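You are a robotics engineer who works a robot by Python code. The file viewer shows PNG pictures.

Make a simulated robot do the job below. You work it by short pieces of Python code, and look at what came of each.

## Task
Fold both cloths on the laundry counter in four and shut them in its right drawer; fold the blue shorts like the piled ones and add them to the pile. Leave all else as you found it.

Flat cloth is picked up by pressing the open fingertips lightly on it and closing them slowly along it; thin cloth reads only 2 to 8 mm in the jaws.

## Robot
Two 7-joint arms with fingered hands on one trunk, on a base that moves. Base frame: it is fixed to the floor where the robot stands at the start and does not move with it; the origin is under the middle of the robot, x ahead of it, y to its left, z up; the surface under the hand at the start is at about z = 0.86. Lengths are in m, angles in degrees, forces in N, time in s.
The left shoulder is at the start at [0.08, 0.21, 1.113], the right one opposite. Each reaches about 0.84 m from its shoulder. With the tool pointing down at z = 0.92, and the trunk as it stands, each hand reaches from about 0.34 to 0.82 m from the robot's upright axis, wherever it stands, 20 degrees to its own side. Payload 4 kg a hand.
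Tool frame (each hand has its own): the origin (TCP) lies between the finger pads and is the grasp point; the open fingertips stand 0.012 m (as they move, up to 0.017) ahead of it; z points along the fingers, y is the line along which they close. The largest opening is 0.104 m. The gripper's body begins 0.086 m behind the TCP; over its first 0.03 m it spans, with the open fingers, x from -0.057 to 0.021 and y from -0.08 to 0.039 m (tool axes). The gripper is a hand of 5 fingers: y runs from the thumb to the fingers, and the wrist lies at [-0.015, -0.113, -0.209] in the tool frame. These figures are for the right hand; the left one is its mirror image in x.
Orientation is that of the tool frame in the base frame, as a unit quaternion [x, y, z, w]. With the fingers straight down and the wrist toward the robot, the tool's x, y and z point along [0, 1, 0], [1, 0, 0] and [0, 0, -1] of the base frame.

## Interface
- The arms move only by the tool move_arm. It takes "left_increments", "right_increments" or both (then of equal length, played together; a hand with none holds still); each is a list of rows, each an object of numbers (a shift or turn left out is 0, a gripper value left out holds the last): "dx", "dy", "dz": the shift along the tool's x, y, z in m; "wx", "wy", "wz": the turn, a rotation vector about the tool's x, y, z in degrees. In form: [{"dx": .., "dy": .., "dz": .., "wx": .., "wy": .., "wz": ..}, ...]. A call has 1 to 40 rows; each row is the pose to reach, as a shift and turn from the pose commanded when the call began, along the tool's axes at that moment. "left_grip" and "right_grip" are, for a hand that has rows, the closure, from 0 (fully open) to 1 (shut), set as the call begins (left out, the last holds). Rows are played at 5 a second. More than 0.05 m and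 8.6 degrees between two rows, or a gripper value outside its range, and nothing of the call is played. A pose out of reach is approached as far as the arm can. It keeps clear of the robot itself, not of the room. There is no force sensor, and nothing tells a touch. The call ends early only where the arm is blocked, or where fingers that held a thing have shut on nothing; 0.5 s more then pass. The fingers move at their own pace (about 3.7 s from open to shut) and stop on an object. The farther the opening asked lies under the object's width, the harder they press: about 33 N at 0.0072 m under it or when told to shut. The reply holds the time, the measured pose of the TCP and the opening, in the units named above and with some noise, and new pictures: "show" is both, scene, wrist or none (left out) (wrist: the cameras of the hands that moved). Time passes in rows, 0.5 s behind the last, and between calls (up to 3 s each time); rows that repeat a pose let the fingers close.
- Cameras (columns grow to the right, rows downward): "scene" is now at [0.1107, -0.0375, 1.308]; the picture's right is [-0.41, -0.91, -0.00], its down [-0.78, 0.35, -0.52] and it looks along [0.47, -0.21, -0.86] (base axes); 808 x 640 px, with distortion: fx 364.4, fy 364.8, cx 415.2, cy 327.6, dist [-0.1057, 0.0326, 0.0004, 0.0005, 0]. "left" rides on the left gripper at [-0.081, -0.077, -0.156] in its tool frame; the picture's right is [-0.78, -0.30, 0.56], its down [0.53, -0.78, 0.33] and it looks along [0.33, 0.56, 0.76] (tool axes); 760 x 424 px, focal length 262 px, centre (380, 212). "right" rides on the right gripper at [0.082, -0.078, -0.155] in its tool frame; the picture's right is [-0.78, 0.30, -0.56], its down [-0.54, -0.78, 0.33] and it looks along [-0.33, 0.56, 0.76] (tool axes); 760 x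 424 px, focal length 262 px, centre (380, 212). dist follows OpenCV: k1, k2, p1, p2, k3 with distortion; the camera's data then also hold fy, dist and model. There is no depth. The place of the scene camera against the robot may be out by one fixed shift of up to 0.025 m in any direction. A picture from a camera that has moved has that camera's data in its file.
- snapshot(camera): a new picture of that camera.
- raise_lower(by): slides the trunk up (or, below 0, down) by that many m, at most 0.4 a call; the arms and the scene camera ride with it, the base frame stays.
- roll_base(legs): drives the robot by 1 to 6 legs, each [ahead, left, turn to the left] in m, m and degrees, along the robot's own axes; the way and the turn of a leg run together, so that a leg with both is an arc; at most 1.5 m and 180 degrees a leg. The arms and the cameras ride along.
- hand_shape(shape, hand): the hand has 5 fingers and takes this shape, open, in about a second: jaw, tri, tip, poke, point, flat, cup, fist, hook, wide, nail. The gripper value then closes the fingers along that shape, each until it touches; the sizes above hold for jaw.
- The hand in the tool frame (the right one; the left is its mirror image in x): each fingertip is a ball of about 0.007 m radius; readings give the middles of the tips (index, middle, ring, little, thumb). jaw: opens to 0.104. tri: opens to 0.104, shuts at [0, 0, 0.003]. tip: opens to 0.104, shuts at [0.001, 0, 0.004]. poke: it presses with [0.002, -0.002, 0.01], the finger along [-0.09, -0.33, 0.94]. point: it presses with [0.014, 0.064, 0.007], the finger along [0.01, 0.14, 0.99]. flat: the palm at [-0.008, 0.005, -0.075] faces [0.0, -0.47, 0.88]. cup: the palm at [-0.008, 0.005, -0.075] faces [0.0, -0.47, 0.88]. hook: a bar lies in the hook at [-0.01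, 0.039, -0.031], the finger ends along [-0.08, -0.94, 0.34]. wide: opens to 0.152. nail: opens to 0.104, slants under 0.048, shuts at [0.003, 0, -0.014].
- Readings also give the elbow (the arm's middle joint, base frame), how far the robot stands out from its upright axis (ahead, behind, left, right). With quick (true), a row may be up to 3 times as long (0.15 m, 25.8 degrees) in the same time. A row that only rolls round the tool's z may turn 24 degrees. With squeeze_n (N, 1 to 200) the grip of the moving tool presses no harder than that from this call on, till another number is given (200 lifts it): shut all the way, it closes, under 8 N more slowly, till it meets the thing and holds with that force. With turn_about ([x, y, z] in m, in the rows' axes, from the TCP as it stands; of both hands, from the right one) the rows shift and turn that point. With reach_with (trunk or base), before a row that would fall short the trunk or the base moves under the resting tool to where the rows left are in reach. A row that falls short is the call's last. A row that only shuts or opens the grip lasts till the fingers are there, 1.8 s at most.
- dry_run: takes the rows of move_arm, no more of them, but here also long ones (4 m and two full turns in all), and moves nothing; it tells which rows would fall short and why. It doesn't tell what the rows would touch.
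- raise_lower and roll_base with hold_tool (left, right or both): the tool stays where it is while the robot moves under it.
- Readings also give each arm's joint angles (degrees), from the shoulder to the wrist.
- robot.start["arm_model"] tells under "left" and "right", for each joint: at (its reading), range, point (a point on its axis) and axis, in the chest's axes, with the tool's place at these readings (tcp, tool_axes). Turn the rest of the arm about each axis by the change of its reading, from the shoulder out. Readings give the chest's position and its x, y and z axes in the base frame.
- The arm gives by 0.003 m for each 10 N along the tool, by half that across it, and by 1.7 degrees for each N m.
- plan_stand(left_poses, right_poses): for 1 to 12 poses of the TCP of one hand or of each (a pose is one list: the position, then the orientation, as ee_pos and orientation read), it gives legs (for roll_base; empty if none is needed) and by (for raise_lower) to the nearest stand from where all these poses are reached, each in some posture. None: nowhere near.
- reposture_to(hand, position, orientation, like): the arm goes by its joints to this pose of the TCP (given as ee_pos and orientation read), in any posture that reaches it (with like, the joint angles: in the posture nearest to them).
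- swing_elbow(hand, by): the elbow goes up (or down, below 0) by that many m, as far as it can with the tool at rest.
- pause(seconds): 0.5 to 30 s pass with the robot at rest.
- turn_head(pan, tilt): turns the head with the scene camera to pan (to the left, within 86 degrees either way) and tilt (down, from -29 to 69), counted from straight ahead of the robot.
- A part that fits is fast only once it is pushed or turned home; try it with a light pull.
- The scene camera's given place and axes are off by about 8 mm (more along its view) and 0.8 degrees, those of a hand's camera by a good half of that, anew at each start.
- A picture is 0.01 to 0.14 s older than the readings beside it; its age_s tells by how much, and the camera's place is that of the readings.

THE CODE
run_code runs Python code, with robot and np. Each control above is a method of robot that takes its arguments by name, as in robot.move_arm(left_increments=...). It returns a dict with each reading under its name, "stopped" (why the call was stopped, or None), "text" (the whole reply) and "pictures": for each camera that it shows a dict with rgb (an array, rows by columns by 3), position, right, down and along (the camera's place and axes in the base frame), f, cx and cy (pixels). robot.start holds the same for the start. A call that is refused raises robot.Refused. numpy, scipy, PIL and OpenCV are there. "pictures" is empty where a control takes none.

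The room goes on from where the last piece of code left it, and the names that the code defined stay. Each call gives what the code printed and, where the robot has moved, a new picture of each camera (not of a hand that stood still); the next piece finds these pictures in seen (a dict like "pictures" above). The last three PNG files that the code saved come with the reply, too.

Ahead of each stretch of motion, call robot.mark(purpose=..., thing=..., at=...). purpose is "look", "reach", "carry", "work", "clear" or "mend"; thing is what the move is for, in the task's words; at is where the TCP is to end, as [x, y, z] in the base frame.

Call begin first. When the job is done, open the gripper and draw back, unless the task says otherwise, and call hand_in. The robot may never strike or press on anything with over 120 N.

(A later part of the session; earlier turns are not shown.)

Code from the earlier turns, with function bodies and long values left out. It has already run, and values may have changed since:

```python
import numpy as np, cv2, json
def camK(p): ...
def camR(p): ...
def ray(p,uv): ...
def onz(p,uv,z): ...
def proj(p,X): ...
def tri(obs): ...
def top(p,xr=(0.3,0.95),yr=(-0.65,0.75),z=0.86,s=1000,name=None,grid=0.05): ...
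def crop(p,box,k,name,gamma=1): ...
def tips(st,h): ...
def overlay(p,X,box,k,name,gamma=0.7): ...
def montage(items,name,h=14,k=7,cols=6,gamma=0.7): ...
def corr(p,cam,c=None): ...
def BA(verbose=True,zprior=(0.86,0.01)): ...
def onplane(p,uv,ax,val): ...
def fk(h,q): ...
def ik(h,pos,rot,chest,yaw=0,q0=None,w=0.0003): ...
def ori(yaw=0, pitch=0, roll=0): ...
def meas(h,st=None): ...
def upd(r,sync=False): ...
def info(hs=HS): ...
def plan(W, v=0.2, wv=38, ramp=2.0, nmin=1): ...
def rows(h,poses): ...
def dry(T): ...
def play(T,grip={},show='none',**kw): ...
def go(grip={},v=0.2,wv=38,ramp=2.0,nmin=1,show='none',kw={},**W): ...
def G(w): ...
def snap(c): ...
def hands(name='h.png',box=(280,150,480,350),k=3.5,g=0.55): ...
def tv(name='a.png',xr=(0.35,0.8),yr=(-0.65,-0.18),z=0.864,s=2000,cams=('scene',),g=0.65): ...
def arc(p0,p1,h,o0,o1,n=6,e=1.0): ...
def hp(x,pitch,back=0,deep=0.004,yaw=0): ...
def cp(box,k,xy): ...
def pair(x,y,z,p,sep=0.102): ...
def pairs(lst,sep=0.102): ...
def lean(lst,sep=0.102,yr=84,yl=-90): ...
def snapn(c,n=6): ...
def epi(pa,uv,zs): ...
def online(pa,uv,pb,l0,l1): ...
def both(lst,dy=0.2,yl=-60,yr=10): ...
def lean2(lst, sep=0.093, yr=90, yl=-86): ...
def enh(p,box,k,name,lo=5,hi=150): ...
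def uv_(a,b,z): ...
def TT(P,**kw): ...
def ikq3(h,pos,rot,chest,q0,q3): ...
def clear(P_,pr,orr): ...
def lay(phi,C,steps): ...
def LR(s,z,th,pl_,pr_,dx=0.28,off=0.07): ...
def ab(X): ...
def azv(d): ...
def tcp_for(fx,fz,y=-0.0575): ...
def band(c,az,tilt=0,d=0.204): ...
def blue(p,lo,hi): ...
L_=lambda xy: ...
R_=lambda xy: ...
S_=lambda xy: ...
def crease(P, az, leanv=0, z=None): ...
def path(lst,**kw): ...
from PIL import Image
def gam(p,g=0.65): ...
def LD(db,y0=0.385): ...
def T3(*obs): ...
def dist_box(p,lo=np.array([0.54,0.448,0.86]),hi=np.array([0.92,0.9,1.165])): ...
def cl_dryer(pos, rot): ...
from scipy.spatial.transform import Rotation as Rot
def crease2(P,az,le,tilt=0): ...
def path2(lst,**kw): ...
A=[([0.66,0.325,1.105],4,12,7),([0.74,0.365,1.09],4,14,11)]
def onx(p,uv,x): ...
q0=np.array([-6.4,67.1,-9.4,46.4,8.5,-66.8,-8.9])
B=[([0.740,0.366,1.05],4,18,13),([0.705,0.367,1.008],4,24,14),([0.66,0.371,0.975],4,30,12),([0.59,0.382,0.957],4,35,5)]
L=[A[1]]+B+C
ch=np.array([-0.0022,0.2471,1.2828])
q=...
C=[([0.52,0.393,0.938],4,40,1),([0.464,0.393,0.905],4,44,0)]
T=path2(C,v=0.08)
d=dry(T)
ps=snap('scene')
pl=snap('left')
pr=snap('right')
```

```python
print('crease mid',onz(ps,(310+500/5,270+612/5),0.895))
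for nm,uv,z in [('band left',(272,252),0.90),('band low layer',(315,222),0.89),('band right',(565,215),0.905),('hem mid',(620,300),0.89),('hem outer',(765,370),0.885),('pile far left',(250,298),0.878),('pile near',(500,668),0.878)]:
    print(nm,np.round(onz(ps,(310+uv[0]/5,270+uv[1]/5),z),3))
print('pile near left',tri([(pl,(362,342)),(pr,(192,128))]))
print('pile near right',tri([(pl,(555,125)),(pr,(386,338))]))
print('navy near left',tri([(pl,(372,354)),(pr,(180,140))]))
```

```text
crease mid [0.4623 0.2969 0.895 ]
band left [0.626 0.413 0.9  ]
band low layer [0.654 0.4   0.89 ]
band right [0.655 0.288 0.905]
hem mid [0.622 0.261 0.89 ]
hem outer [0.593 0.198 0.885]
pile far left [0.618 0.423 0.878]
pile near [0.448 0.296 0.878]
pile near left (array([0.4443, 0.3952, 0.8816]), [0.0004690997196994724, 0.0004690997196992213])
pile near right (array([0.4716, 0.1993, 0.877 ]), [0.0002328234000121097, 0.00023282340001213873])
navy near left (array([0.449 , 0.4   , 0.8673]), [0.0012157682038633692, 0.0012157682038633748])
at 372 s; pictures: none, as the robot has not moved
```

```python
Pf=[0.455,0.393,0.901]
T1=path2([(Pf,4,44,0)],v=0.04)
assert 'every row is in reach' in dry(T1)['text']
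Tall=path2([(Pf,4,44,0),([0.453,0.393,0.910],4,43,0),([0.41,0.393,0.915],4,38,0)],v=0.05)
d=dry(Tall); print(d['text'].split('\n')[0][:400]); assert 'every row is in reach' in d['text']
robot.mark(purpose='carry',thing='blue shorts',at=[float(v) for v in crease2(Pf,4,44,0)[0][0]])
r=play(T1)
robot.mark(purpose='clear',thing='blue shorts',at=[float(v) for v in crease2([0.41,0.393,0.915],4,38,0)[0][0]])
T2=path2([([0.453,0.393,0.910],4,43,0)],v=0.05,nmin=7)
r=play(T2,grip={'left':G(0.04),'right':G(0.04)})
info()
T3=path2([([0.41,0.393,0.915],4,38,0)],v=0.05)
r=play(T3)
info()
ps=snap('scene'); pl=snap('left'); pr=snap('right')
Image.fromarray(gam(pl,0.7)).resize((1520,848),Image.LANCZOS).save('l.png')
Image.fromarray(gam(pr,0.7)).resize((1520,848),Image.LANCZOS).save('r.png')
crop(ps,(310,270,530,470),5,'c.png',0.7)
```

```text
4 rows; dry: every row is in reach
left fingertips at the last pose, as now bent (base frame): [[0.468, 0.343, 0.902], [0.47, 0.36, 0.907], [0.469, 0.379, 0.906], [0.465, 0.394, 0.918], [0.457, 0.353, 0.896]]
right fingertips at the last pose, as now bent (base frame): [[0.472, 0.258, 0.901], [0.481, 0.244, 0.91], [0.48, 0.224, 0.907], [0.479, 0.21, 0.92], [0.463, 0.245, 0.897]]
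9 rows; dry: every row is in reach
left fingertips at the last pose, as now bent (base frame): [[0.423, 0.343, 0.915], [0.426, 0.36, 0.919], [0.425, 0.379, 0.919], [0.422, 0.394, 0.931], [0.411, 0.353, 0.91]]
right fingertips at the last pose, as now bent (base frame): [[0.427, 0.258, 0.914], [0.437, 0.244, 0.922], [0.436, 0.224, 0.919], [0.436, 0.21, 0.933], [0.418, 0.245, 0.911]]
every row is in reach
left [0.4559 0.3544 0.9097] dev mm [ 0.2  0.3 -0.3] ang 0.4 w 0.0405 q [-8.8, -20.7, -1.7, 104.7, 38.1, -8.5, -48.6] elb [-0.051, 0.477, 1.01]
   tips [[-6.2, 27.3, 4.0], [10.9, 27.7, 4.3], [27.4, 28.4, 0.0], [-0.3, -28.3, 2.9]] z [0.9232 0.9258 0.9319 0.944  0.8894]
right [0.4634 0.2472 0.9097] dev mm [ 0.2 -0.2 -0.3] ang 0.2 w 0.0412 q [6.4, -13.6, -29.0, 98.9, -0.1, -10.0, -15.6] elb [-0.015, 0.037, 0.996]
   tips [[5.7, 27.4, 3.9], [-10.6, 26.8, 3.8], [-26.8, 27.7, 0.4], [0.5, -27.5, 3.4]] z [0.9232 0.9254 0.931  0.944  0.8897]
t 375.4 stopped None base [-0.0111, 0.2491, 0.1] chest [-0.0061, 0.2476, 1.2831]
left [0.4128 0.3542 0.9147] dev mm [ 0.1  0.1 -0.3] ang 0.3 w 0.0405 q [0.6, -28.4, -8.3, 113.0, 31.4, -15.5, -44.1] elb [-0.088, 0.458, 1.029]
   tips [[-6.2, 27.3, 4.0], [10.9, 27.7, 4.3], [27.4, 28.4, 0.0], [-0.3, -28.3, 2.9]] z [0.9264 0.9283 0.9341 0.9462 0.8961]
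right [0.42   0.2466 0.9151] dev mm [-0.2 -0.8  0.1] ang 0.1 w 0.0412 q [7.0, -21.1, -30.0, 107.2, -2.6, -16.6, -15.4] elb [-0.051, 0.042, 1.0101]
   tips [[5.7, 27.4, 3.9], [-10.6, 26.8, 3.8], [-26.8, 27.7, 0.4], [0.5, -27.5, 3.4]] z [0.9269 0.9285 0.9338 0.9469 0.8966]
t 377.4 stopped None base [-0.0111, 0.2491, 0.1] chest [-0.0064, 0.2476, 1.2831]
at 377 s; pictures: scene, right, left, l.png, r.png, c.png
```

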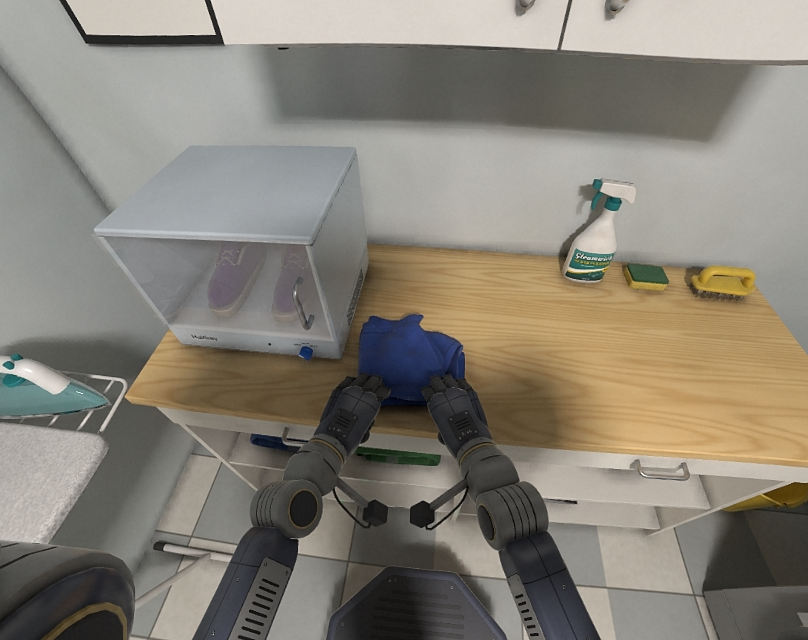

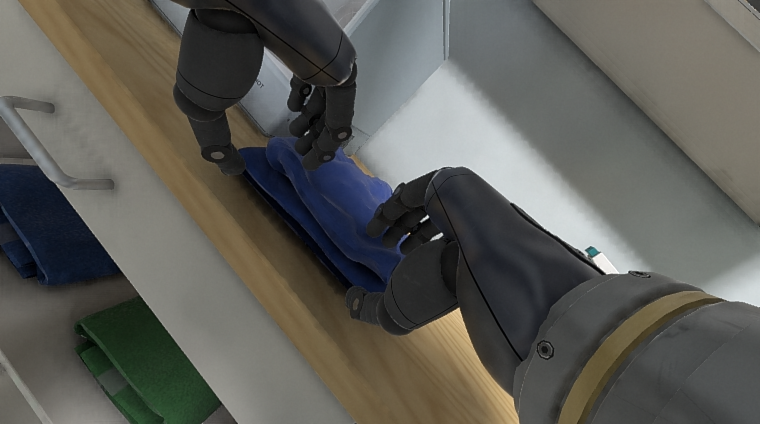

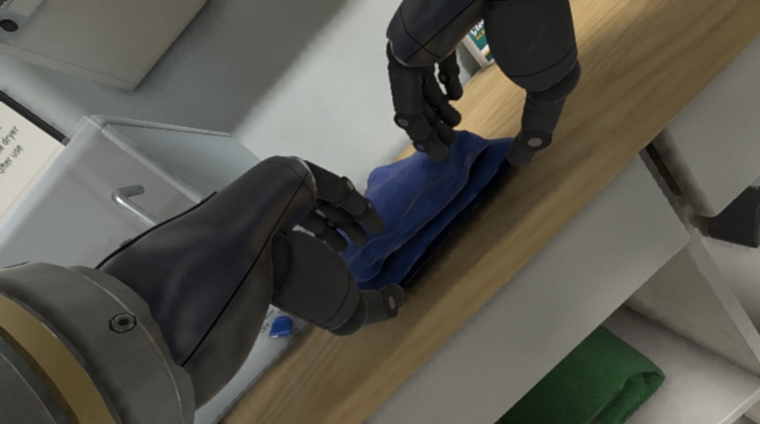

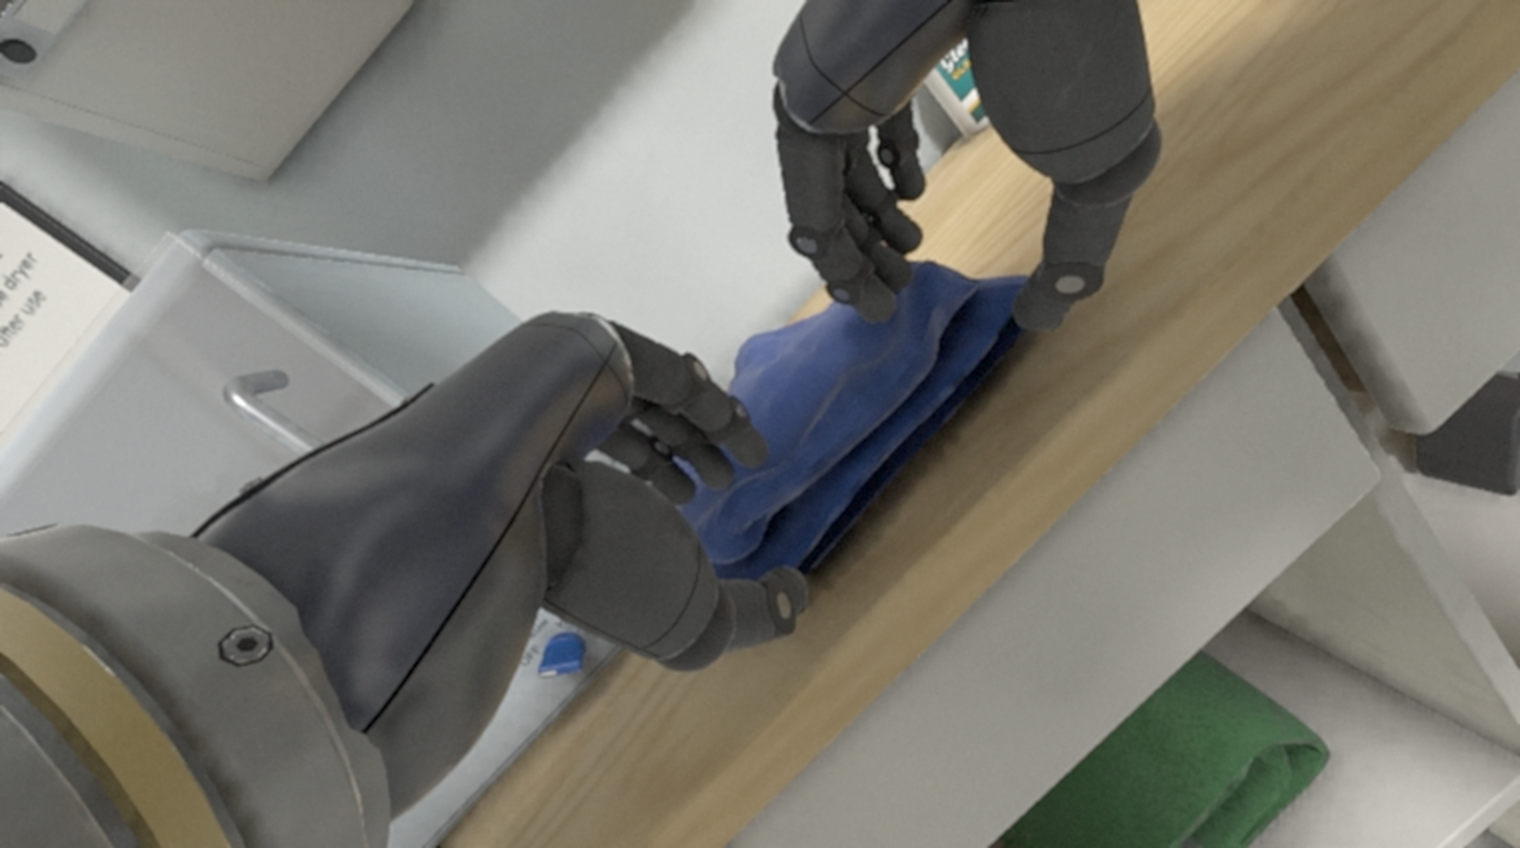

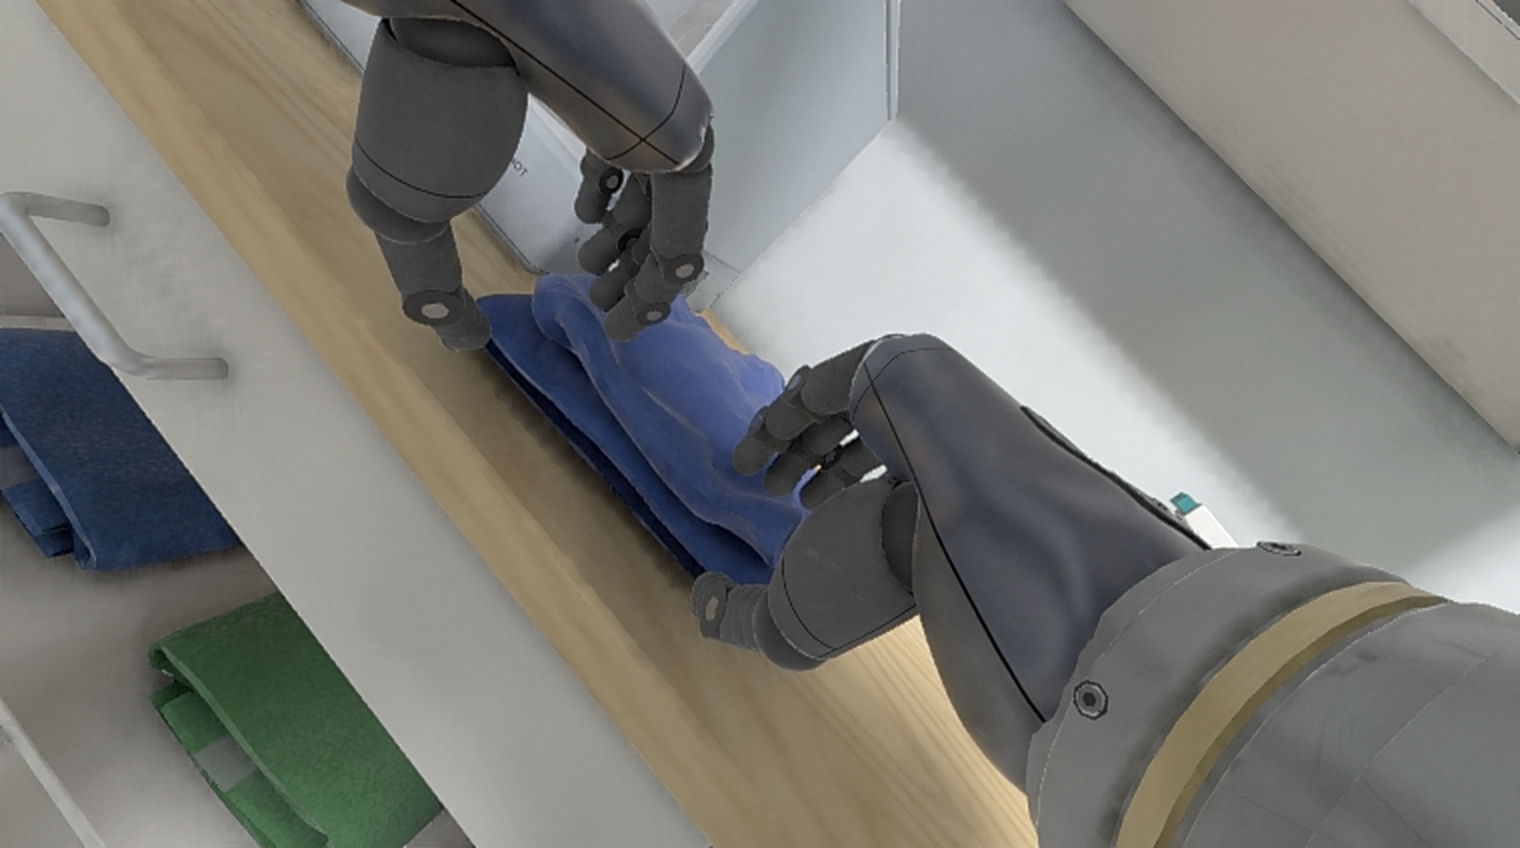

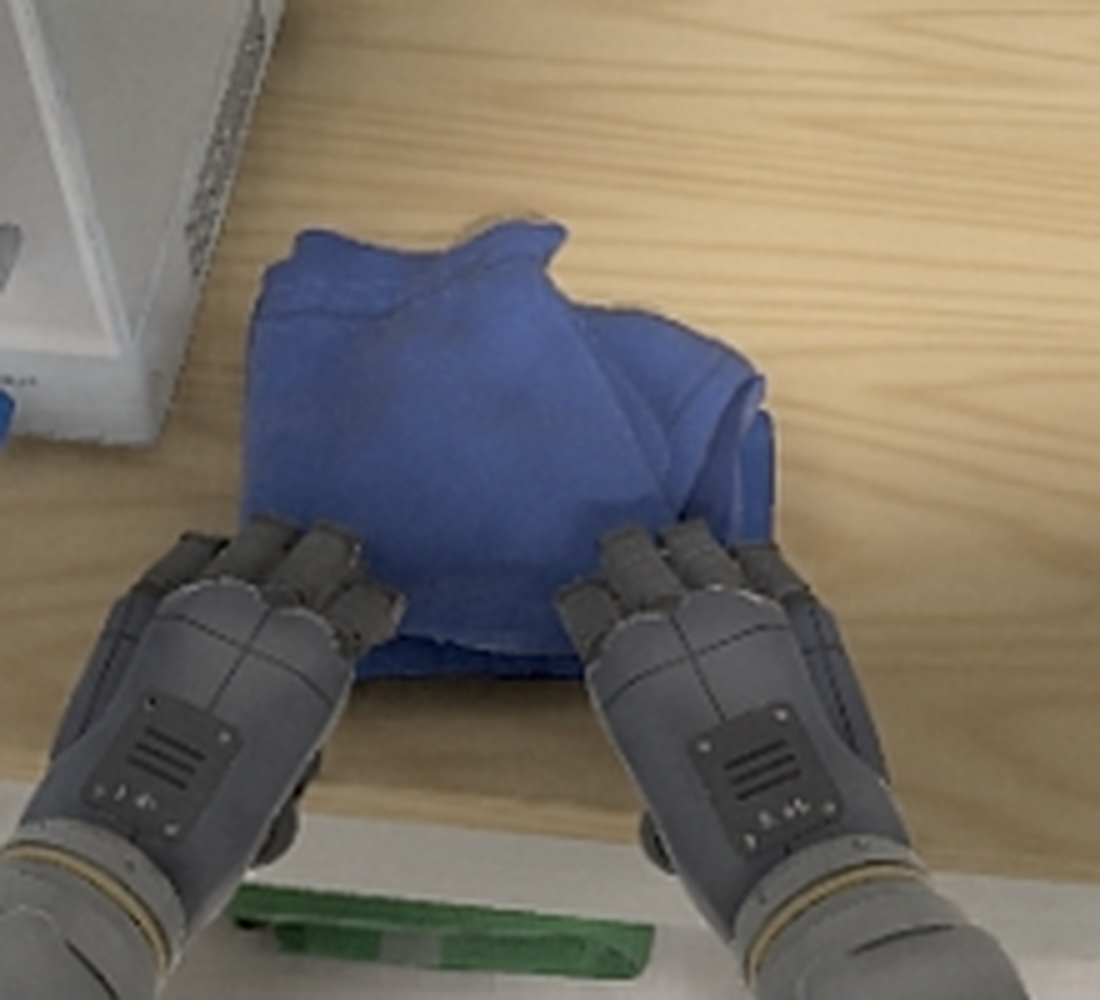

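```python
Lp=(np.array([0.385,0.43,1.03]),ori(-10,0,-8)); Rp=(np.array([0.385,0.09,1.03]),ori(12,0,8))
(a,ra),(b,rb)=crease2([0.39,0.393,0.96],4,33,0)
lean=Rot.from_rotvec([0,-np.radians(25),0])
print(np.round((lean*Lp[1]).apply([0,0,1]),2), np.round(ra.apply([0,0,1]),2))
W={'left':[(a+[0,0.015,0],ra),(Lp[0],lean*Lp[1])],'right':[(b+[0,-0.03,0],rb),(Rp[0],lean*Rp[1])]}
T=plan(W,v=0.12,nmin=10)
d=dry(T); print(d['text'].split('\n')[0][:400]); assert 'every row is in reach' in d['text']
robot.mark(purpose='clear',thing='blue shorts',at=[float(v) for v in Lp[0]])
r=play(T,grip={'left':0.0,'right':0.0})
info()
ps=snap('scene'); pl=snap('left'); pr=snap('right')
crop(ps,(330,290,500,430),7,'c.png',0.7)
top(ps,xr=(0.38,0.75),yr=(0.1,0.5),z=0.89,s=2500,name='t.png')
Image.fromarray(np.vstack([gam(pl,0.7),gam(pr,0.7)])).resize((1330,1484),Image.LANCZOS).save('h.png')
```

```text
[ 0.4  -0.14 -0.91] [ 0.5  -0.09 -0.86]
11 rows; dry: every row is in reach
left fingertips at the last pose, as now bent (base frame): [[0.409, 0.418, 1.038], [0.414, 0.435, 1.037], [0.416, 0.452, 1.04], [0.416, 0.468, 1.051], [0.361, 0.434, 1.015]]
right fingertips at the last pose, as now bent (base frame): [[0.409, 0.101, 1.037], [0.413, 0.085, 1.037], [0.416, 0.069, 1.04], [0.416, 0.052, 1.051], [0.361, 0.084, 1.015]]
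every row is in reach
left [0.3846 0.4293 1.0302] dev mm [-0.4 -0.7  0.2] ang 0.4 w 0.0959 q [18.4, -18.7, -2.9, 138.6, 28.5, -65.0, -25.9] elb [-0.037, 0.422, 1.005]
   tips [[-6.0, 58.7, 3.8], [11.3, 58.4, 4.2], [28.2, 60.5, -0.6], [0.0, -59.6, 1.4]] z [1.0516 1.0502 1.0546 1.0695 1.004 ]
right [0.3848 0.0892 1.0295] dev mm [-0.2 -0.8 -0.5] ang 0.2 w 0.097 q [12.7, -19.1, -4.8, 139.0, 22.3, -63.0, -21.0] elb [-0.042, 0.061, 1.006]
   tips [[6.6, 57.5, 1.9], [-11.8, 59.9, 3.8], [-28.4, 60.1, -0.3], [-0.5, -59.4, 1.5]] z [1.0517 1.0502 1.0533 1.0687 1.0037]
t 380.3 stopped None base [-0.0111, 0.2491, 0.1] chest [-0.0063, 0.2473, 1.2827]
at 380 s; pictures: scene, right, left, c.png, t.png, h.png
```

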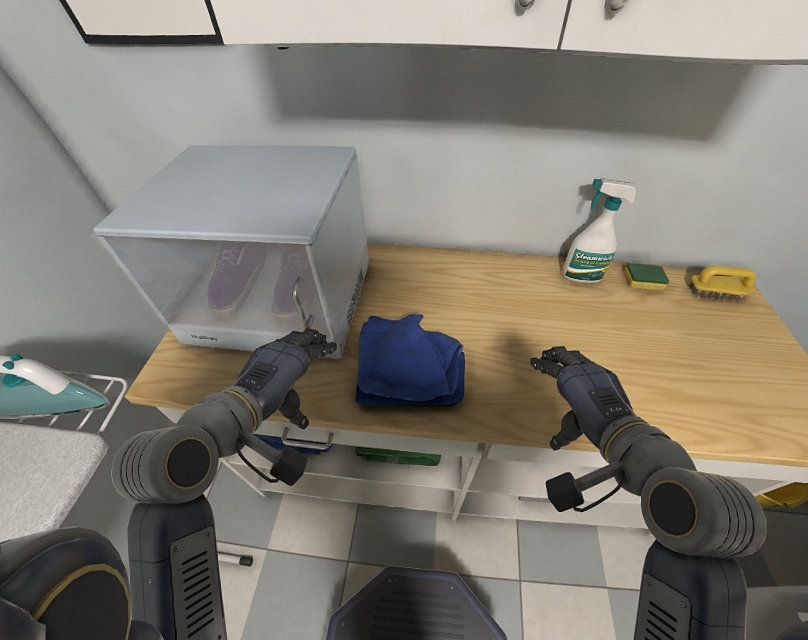

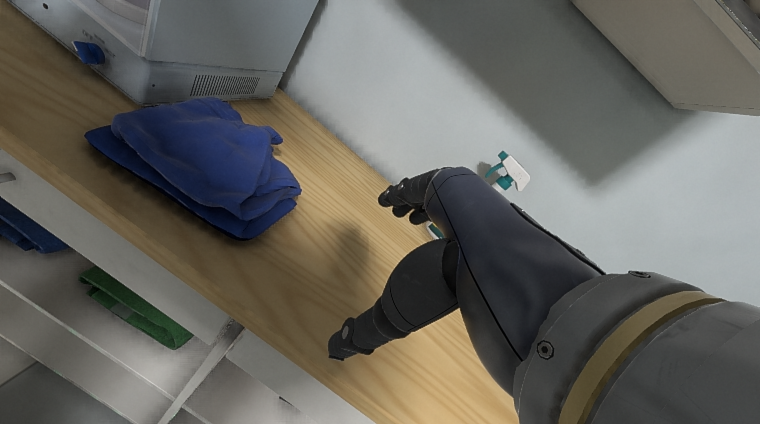

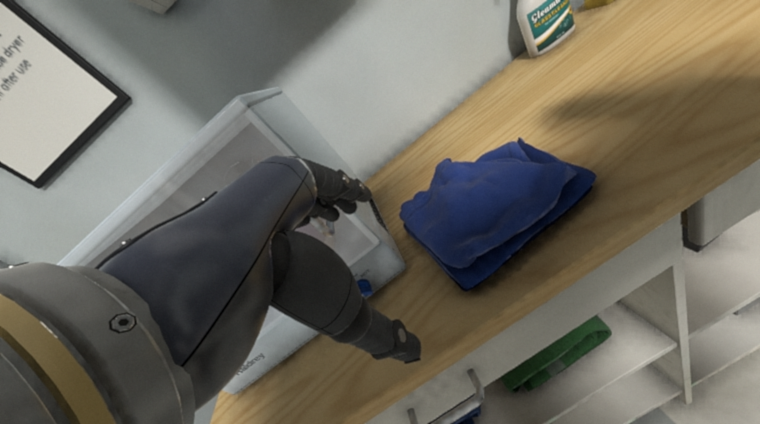

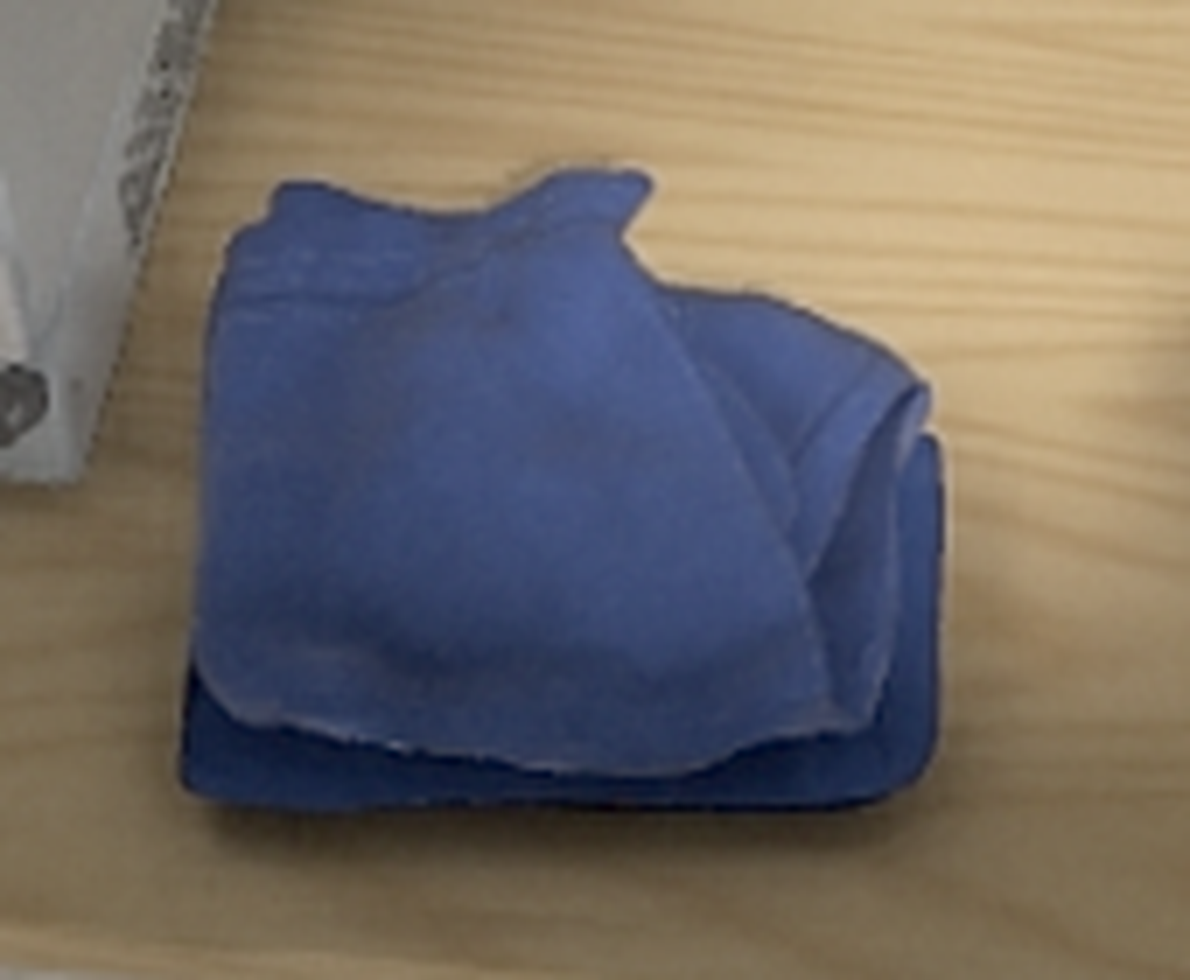

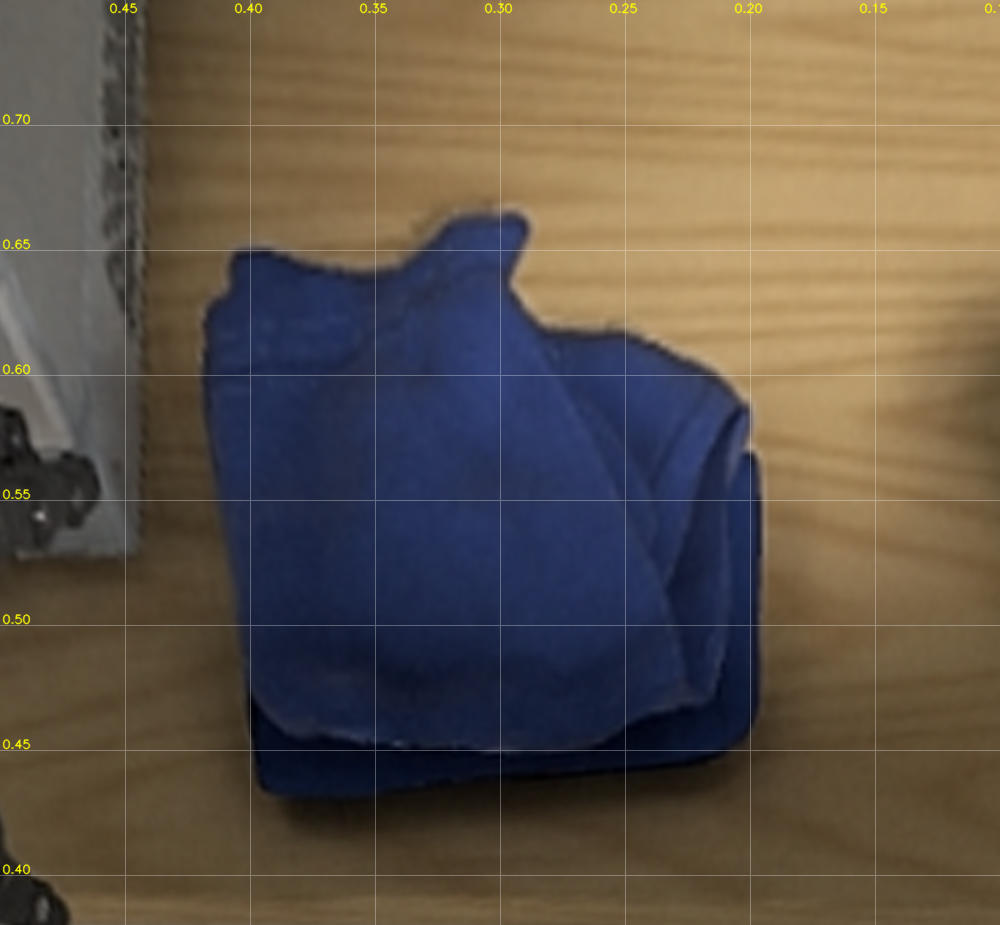

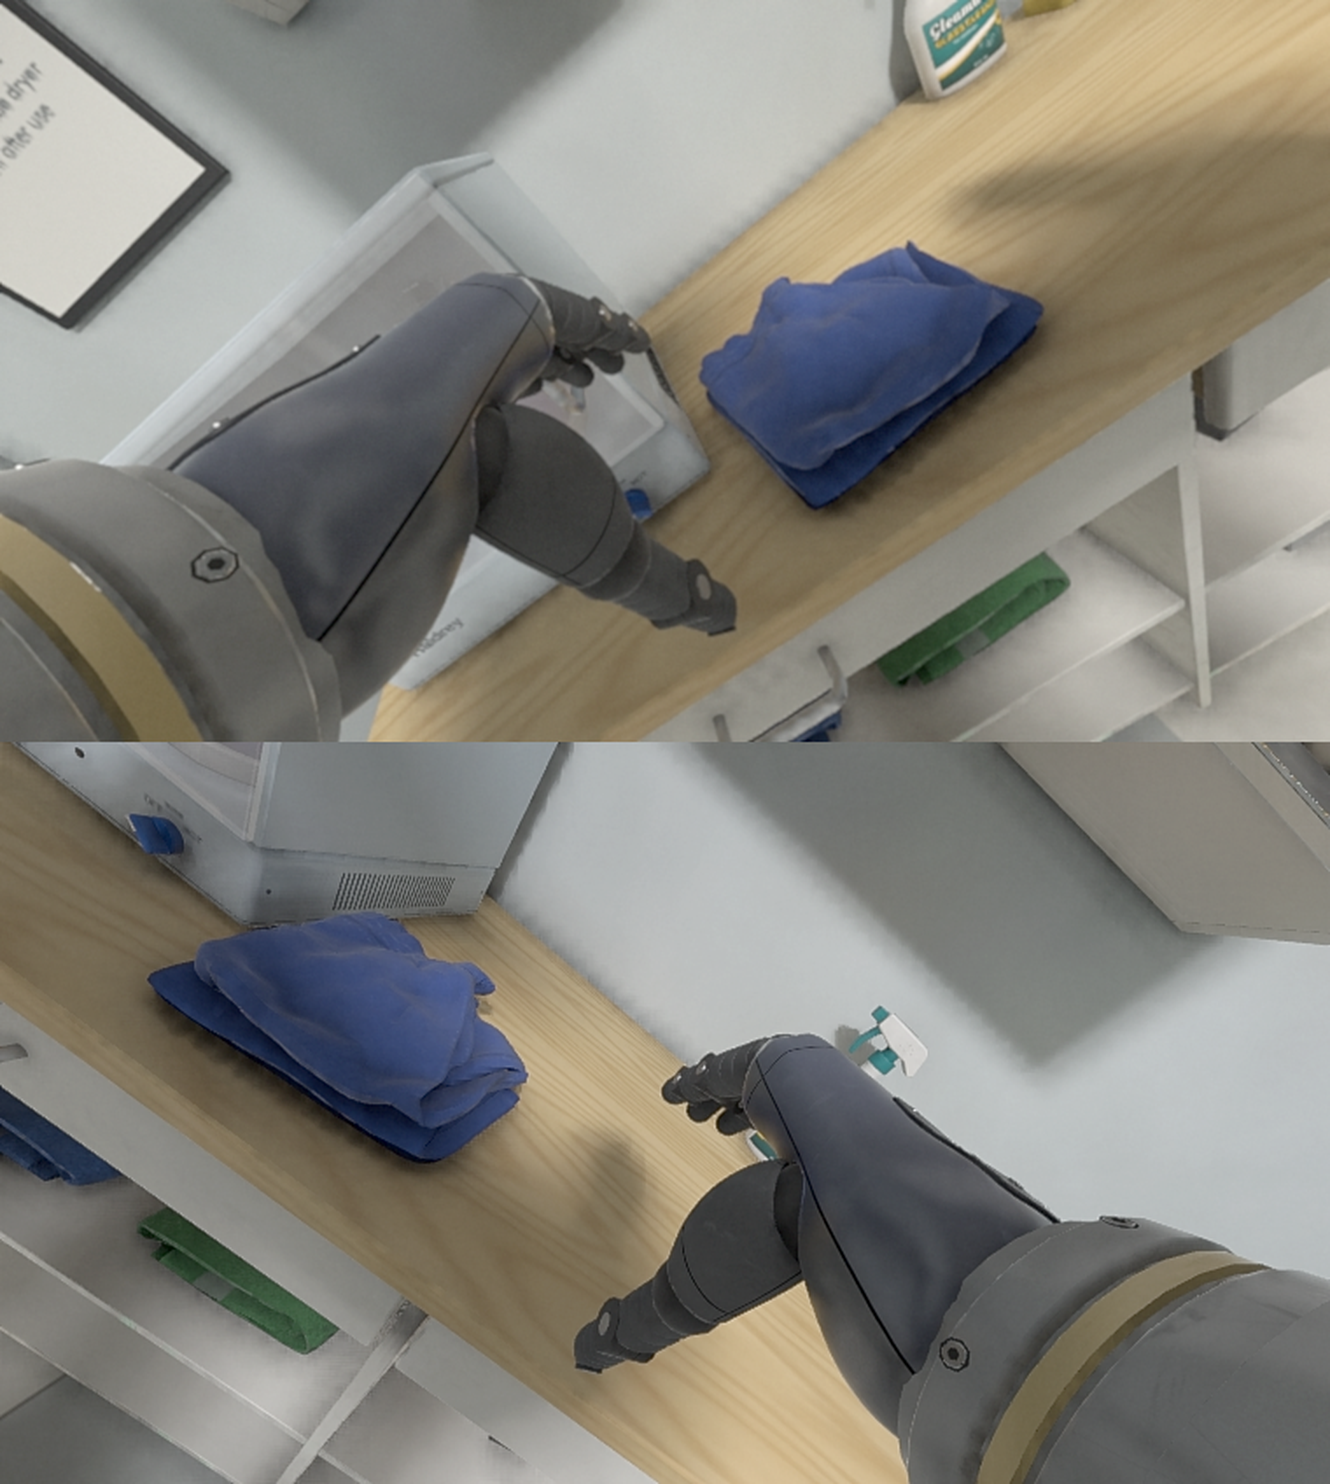

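```python
ps=snap('scene'); pl=snap('left'); pr=snap('right')
crop(pl,(380,120,620,310),5,'a.png',0.6)
crop(pr,(70,80,310,260),5,'b.png',0.6)
im1=Image.fromarray(gam(pl,0.8)).crop((560,150,760,424)).resize((800,1096),Image.LANCZOS)
im2=Image.fromarray(gam(pr,0.8)).crop((140,280,400,424)).resize((1040,576),Image.LANCZOS)
im3=Image.fromarray(gam(ps,0.9)).crop((400,410,720,530)).resize((1040,390),Image.LANCZOS)
M=Image.new('RGB',(1840,1096)); M.paste(im1,(0,0)); M.paste(im2,(800,0)); M.paste(im3,(800,600)); M.save('d.png')
```

```text
at 383 s; pictures: a.png, b.png, d.png
```

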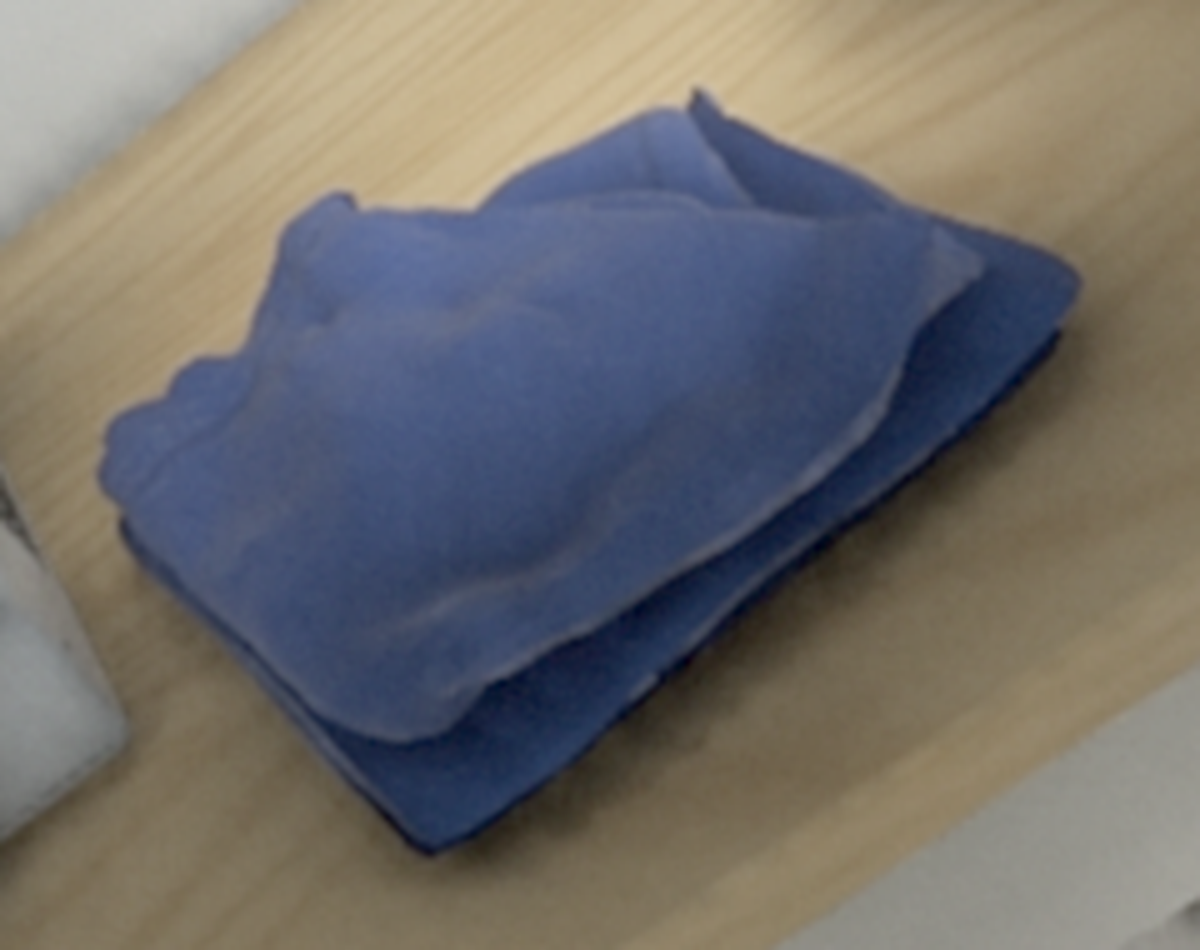

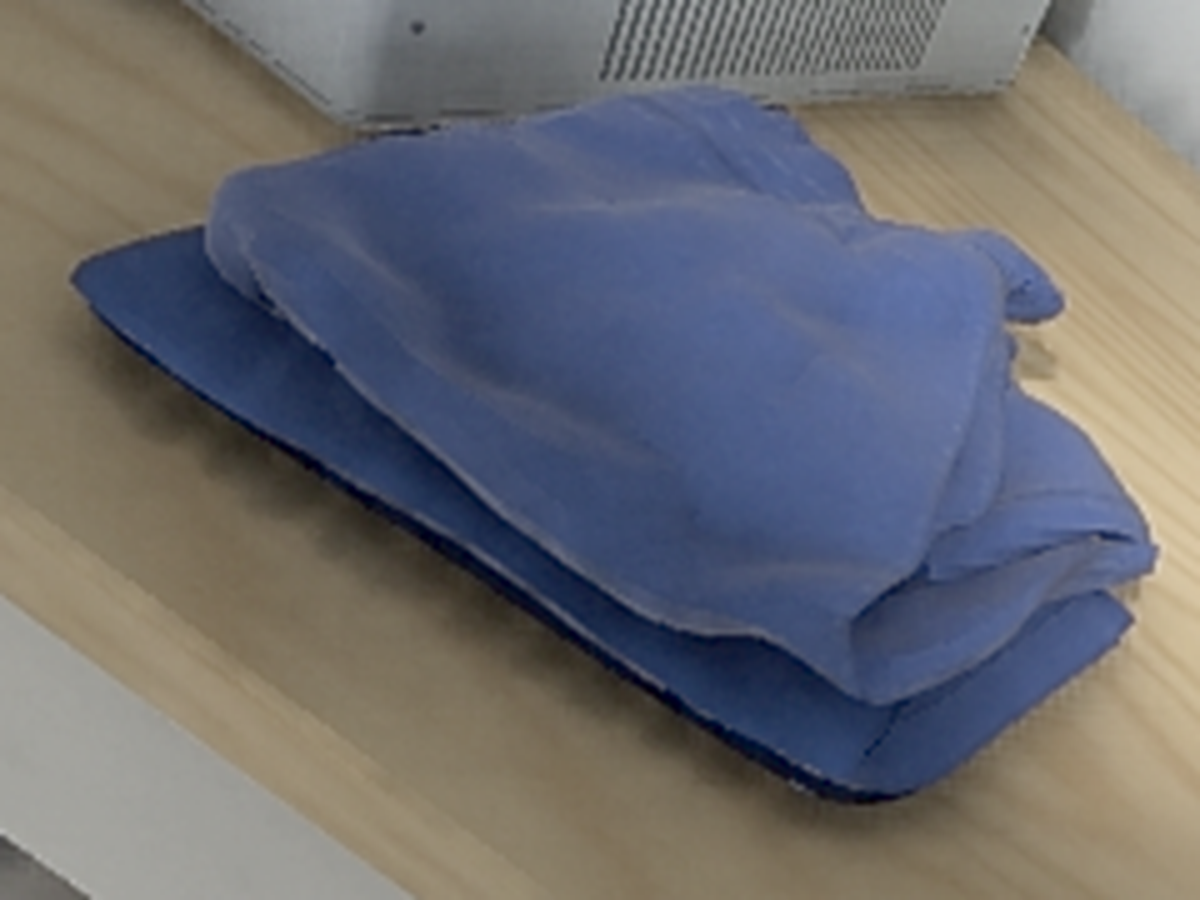

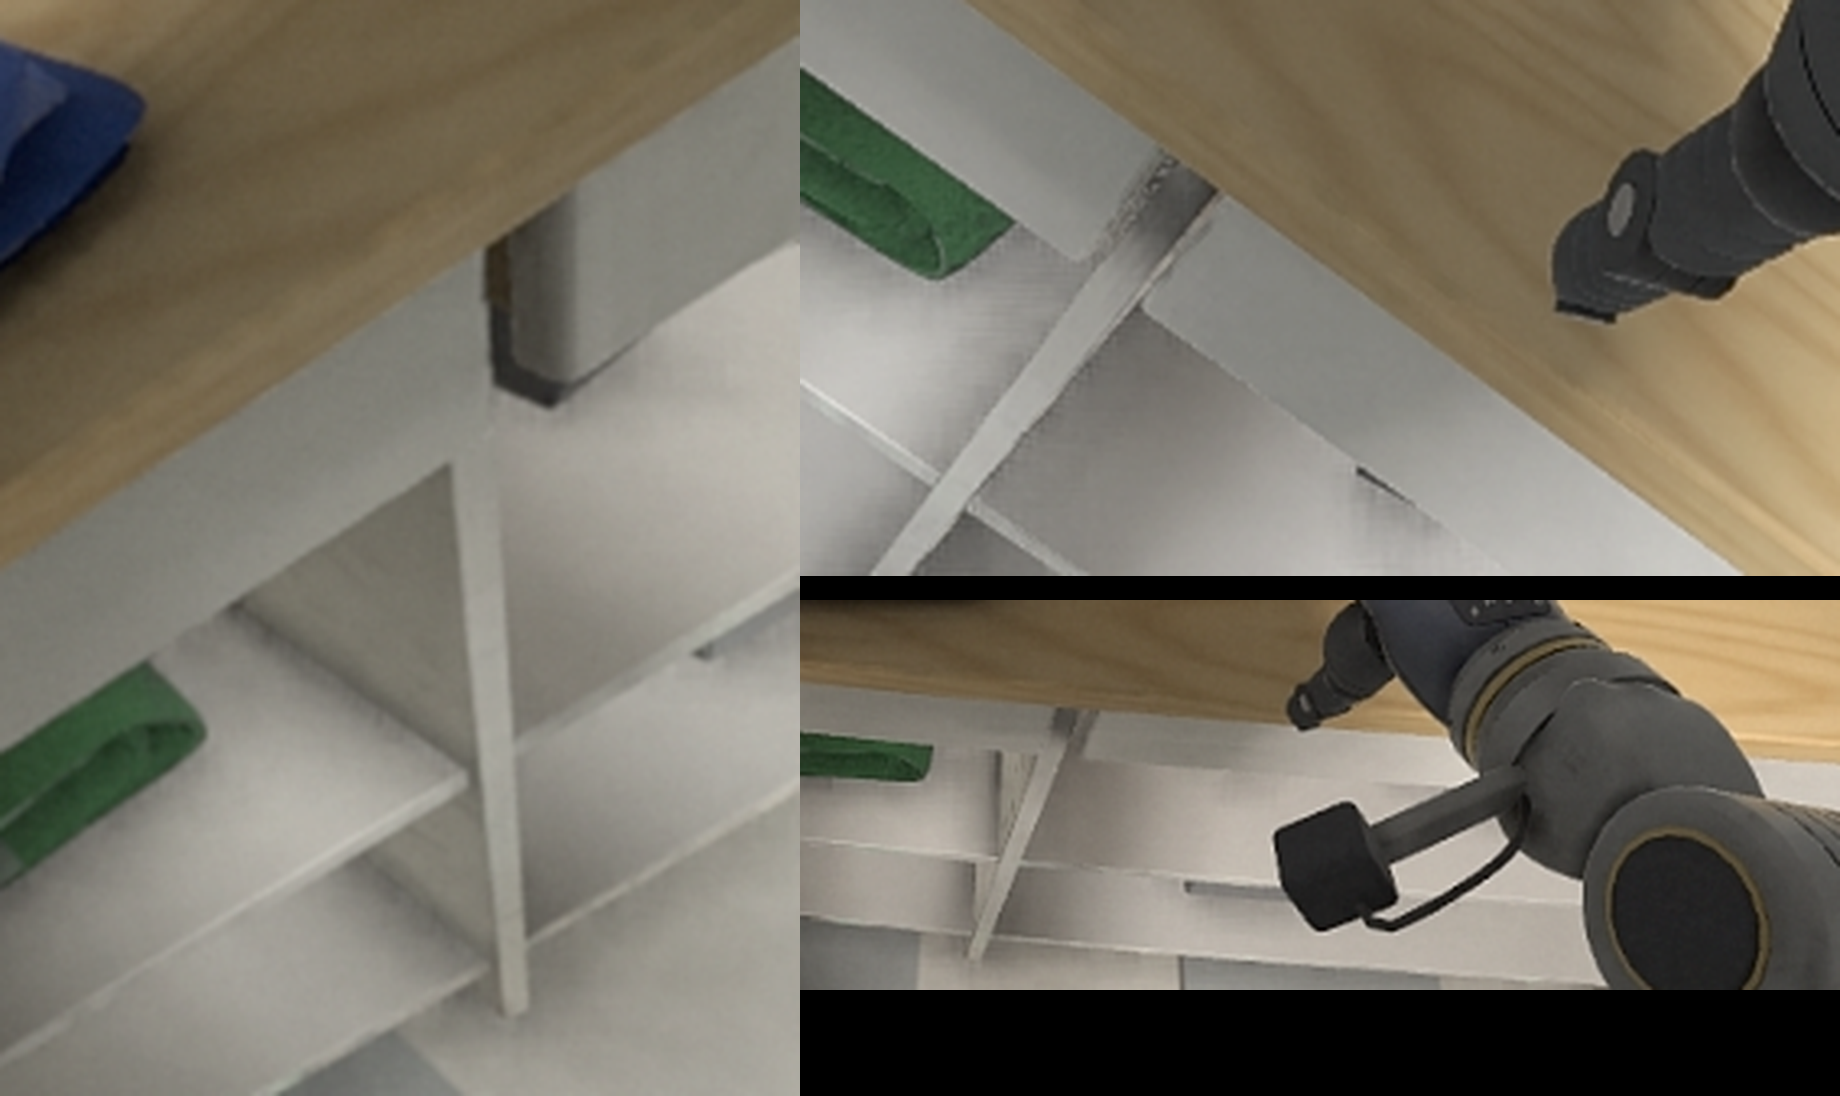

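```python
Lf=lambda u,v:(380+u/5,120+v/5); Rf=lambda u,v:(70+u/5,80+v/5); Sf=lambda u,v:(330+u/7,290+v/7)
print('band tip',tri([(pl,Lf(348,197)),(pr,Rf(1060,305)),(ps,Sf(650,180))]))
print('band crumple',tri([(pl,Lf(320,330)),(pr,Rf(845,240))]))
print('crease right',tri([(pl,Lf(935,235)),(pr,Rf(852,615)),(ps,Sf(828,690))]))
print('crease right low',tri([(pl,Lf(980,268)),(pr,Rf(875,700)),(ps,Sf(868,725))]))
print('crease left',tri([(pl,Lf(470,690)),(pr,Rf(250,265)),(ps,Sf(280,715))]))
print('hem outer',tri([(pl,Lf(697,93)),(pr,Rf(1155,555)),(ps,Sf(925,390))]))
print('side edge cross',tri([(pl,Lf(715,208)),(pr,Rf(925,545))]))
print('pile near-left',tri([(pl,Lf(425,845)),(pr,Rf(72,275)),(ps,Sf(183,780))]))
# side edge of the top layer: sweep height along scene-picture points and draw into the right picture
from PIL import ImageDraw
im=Image.fromarray(gam(pr,0.6)).crop((70,80,310,260)).resize((1200,900),Image.LANCZOS); dr=ImageDraw.Draw(im)
for z,c in [(0.90,'yellow'),(0.91,'lime'),(0.92,'red'),(0.93,'cyan')]:
    pts=[]
    for uv in [(622,240),(660,295),(700,370),(745,460),(790,550),(815,630)]:
        X=onz(ps,Sf(*uv),z); u=proj(pr,X); pts.append(((u[0]-70)*5,(u[1]-80)*5))
    dr.line(pts,fill=c,width=1)
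im.save('b.png')
```

```text
band tip (array([0.64  , 0.2879, 0.9127]), [0.001152892346939787, 0.0006369390229796166, 0.0007353122286438186])
band crumple (array([0.5833, 0.3305, 0.9149]), [0.000365285610024148, 0.0003652856100242191])
crease right (array([0.4667, 0.2271, 0.9119]), [0.0005284013226583185, 0.0006646200034029406, 0.000418834884408392])
crease right low (array([0.4719, 0.2151, 0.8886]), [0.0008037410505897398, 0.0008731497895674153, 0.0014348259581226236])
crease left (array([0.453 , 0.3697, 0.8981]), [0.0009223127682667597, 0.00027509354171860716, 0.0011342527218346499])
hem outer (array([0.5768, 0.2015, 0.9017]), [0.0016422228692494904, 0.0007936376247924064, 0.001196836584778158])
side edge cross (array([0.518 , 0.2394, 0.9056]), [0.0057671773042999724, 0.0057671773043002665])
pile near-left (array([0.4449, 0.3991, 0.8723]), [0.0008465213606968205, 0.0009692268949244005, 0.00024143353662487726])
Traceback (most recent call last):
  File "code184", line 16, in <module>
    X=onz(ps,Sf(*uv),z); u=proj(pr,X); pts.append(((u[0]-70)*5,(u[1]-80)*5))
                                                                ~^^^
IndexError: index 1 is out of bounds for axis 0 with size 1
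at 383 s; pictures: none, as the robot has not moved
```

```python
im=Image.fromarray(gam(pr,0.6)).crop((70,80,310,260)).resize((1200,900),Image.LANCZOS); dr=ImageDraw.Draw(im)
for z,c in [(0.90,'yellow'),(0.91,'lime'),(0.92,'red'),(0.93,'cyan')]:
    pts=[]
    for uv in [(622,240),(660,295),(700,370),(745,460),(790,550),(815,630)]:
        X=onz(ps,Sf(*uv),z); u=np.ravel(proj(pr,X)); pts.append(((u[0]-70)*5,(u[1]-80)*5))
    dr.line(pts,fill=c,width=1)
im.save('b.png')
```

```text
at 383 s; pictures: b.png
```

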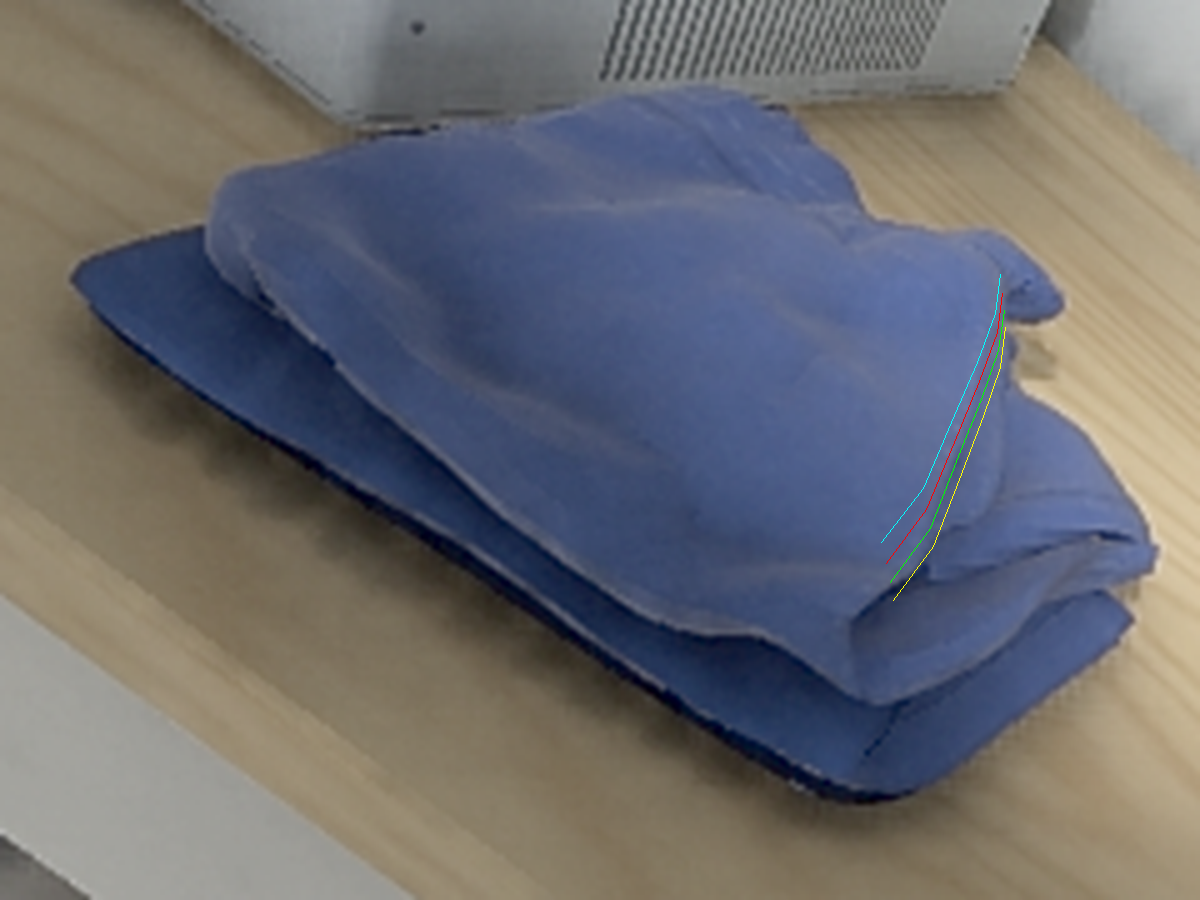

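Request:
hand_in()

```text
Handed in.
```

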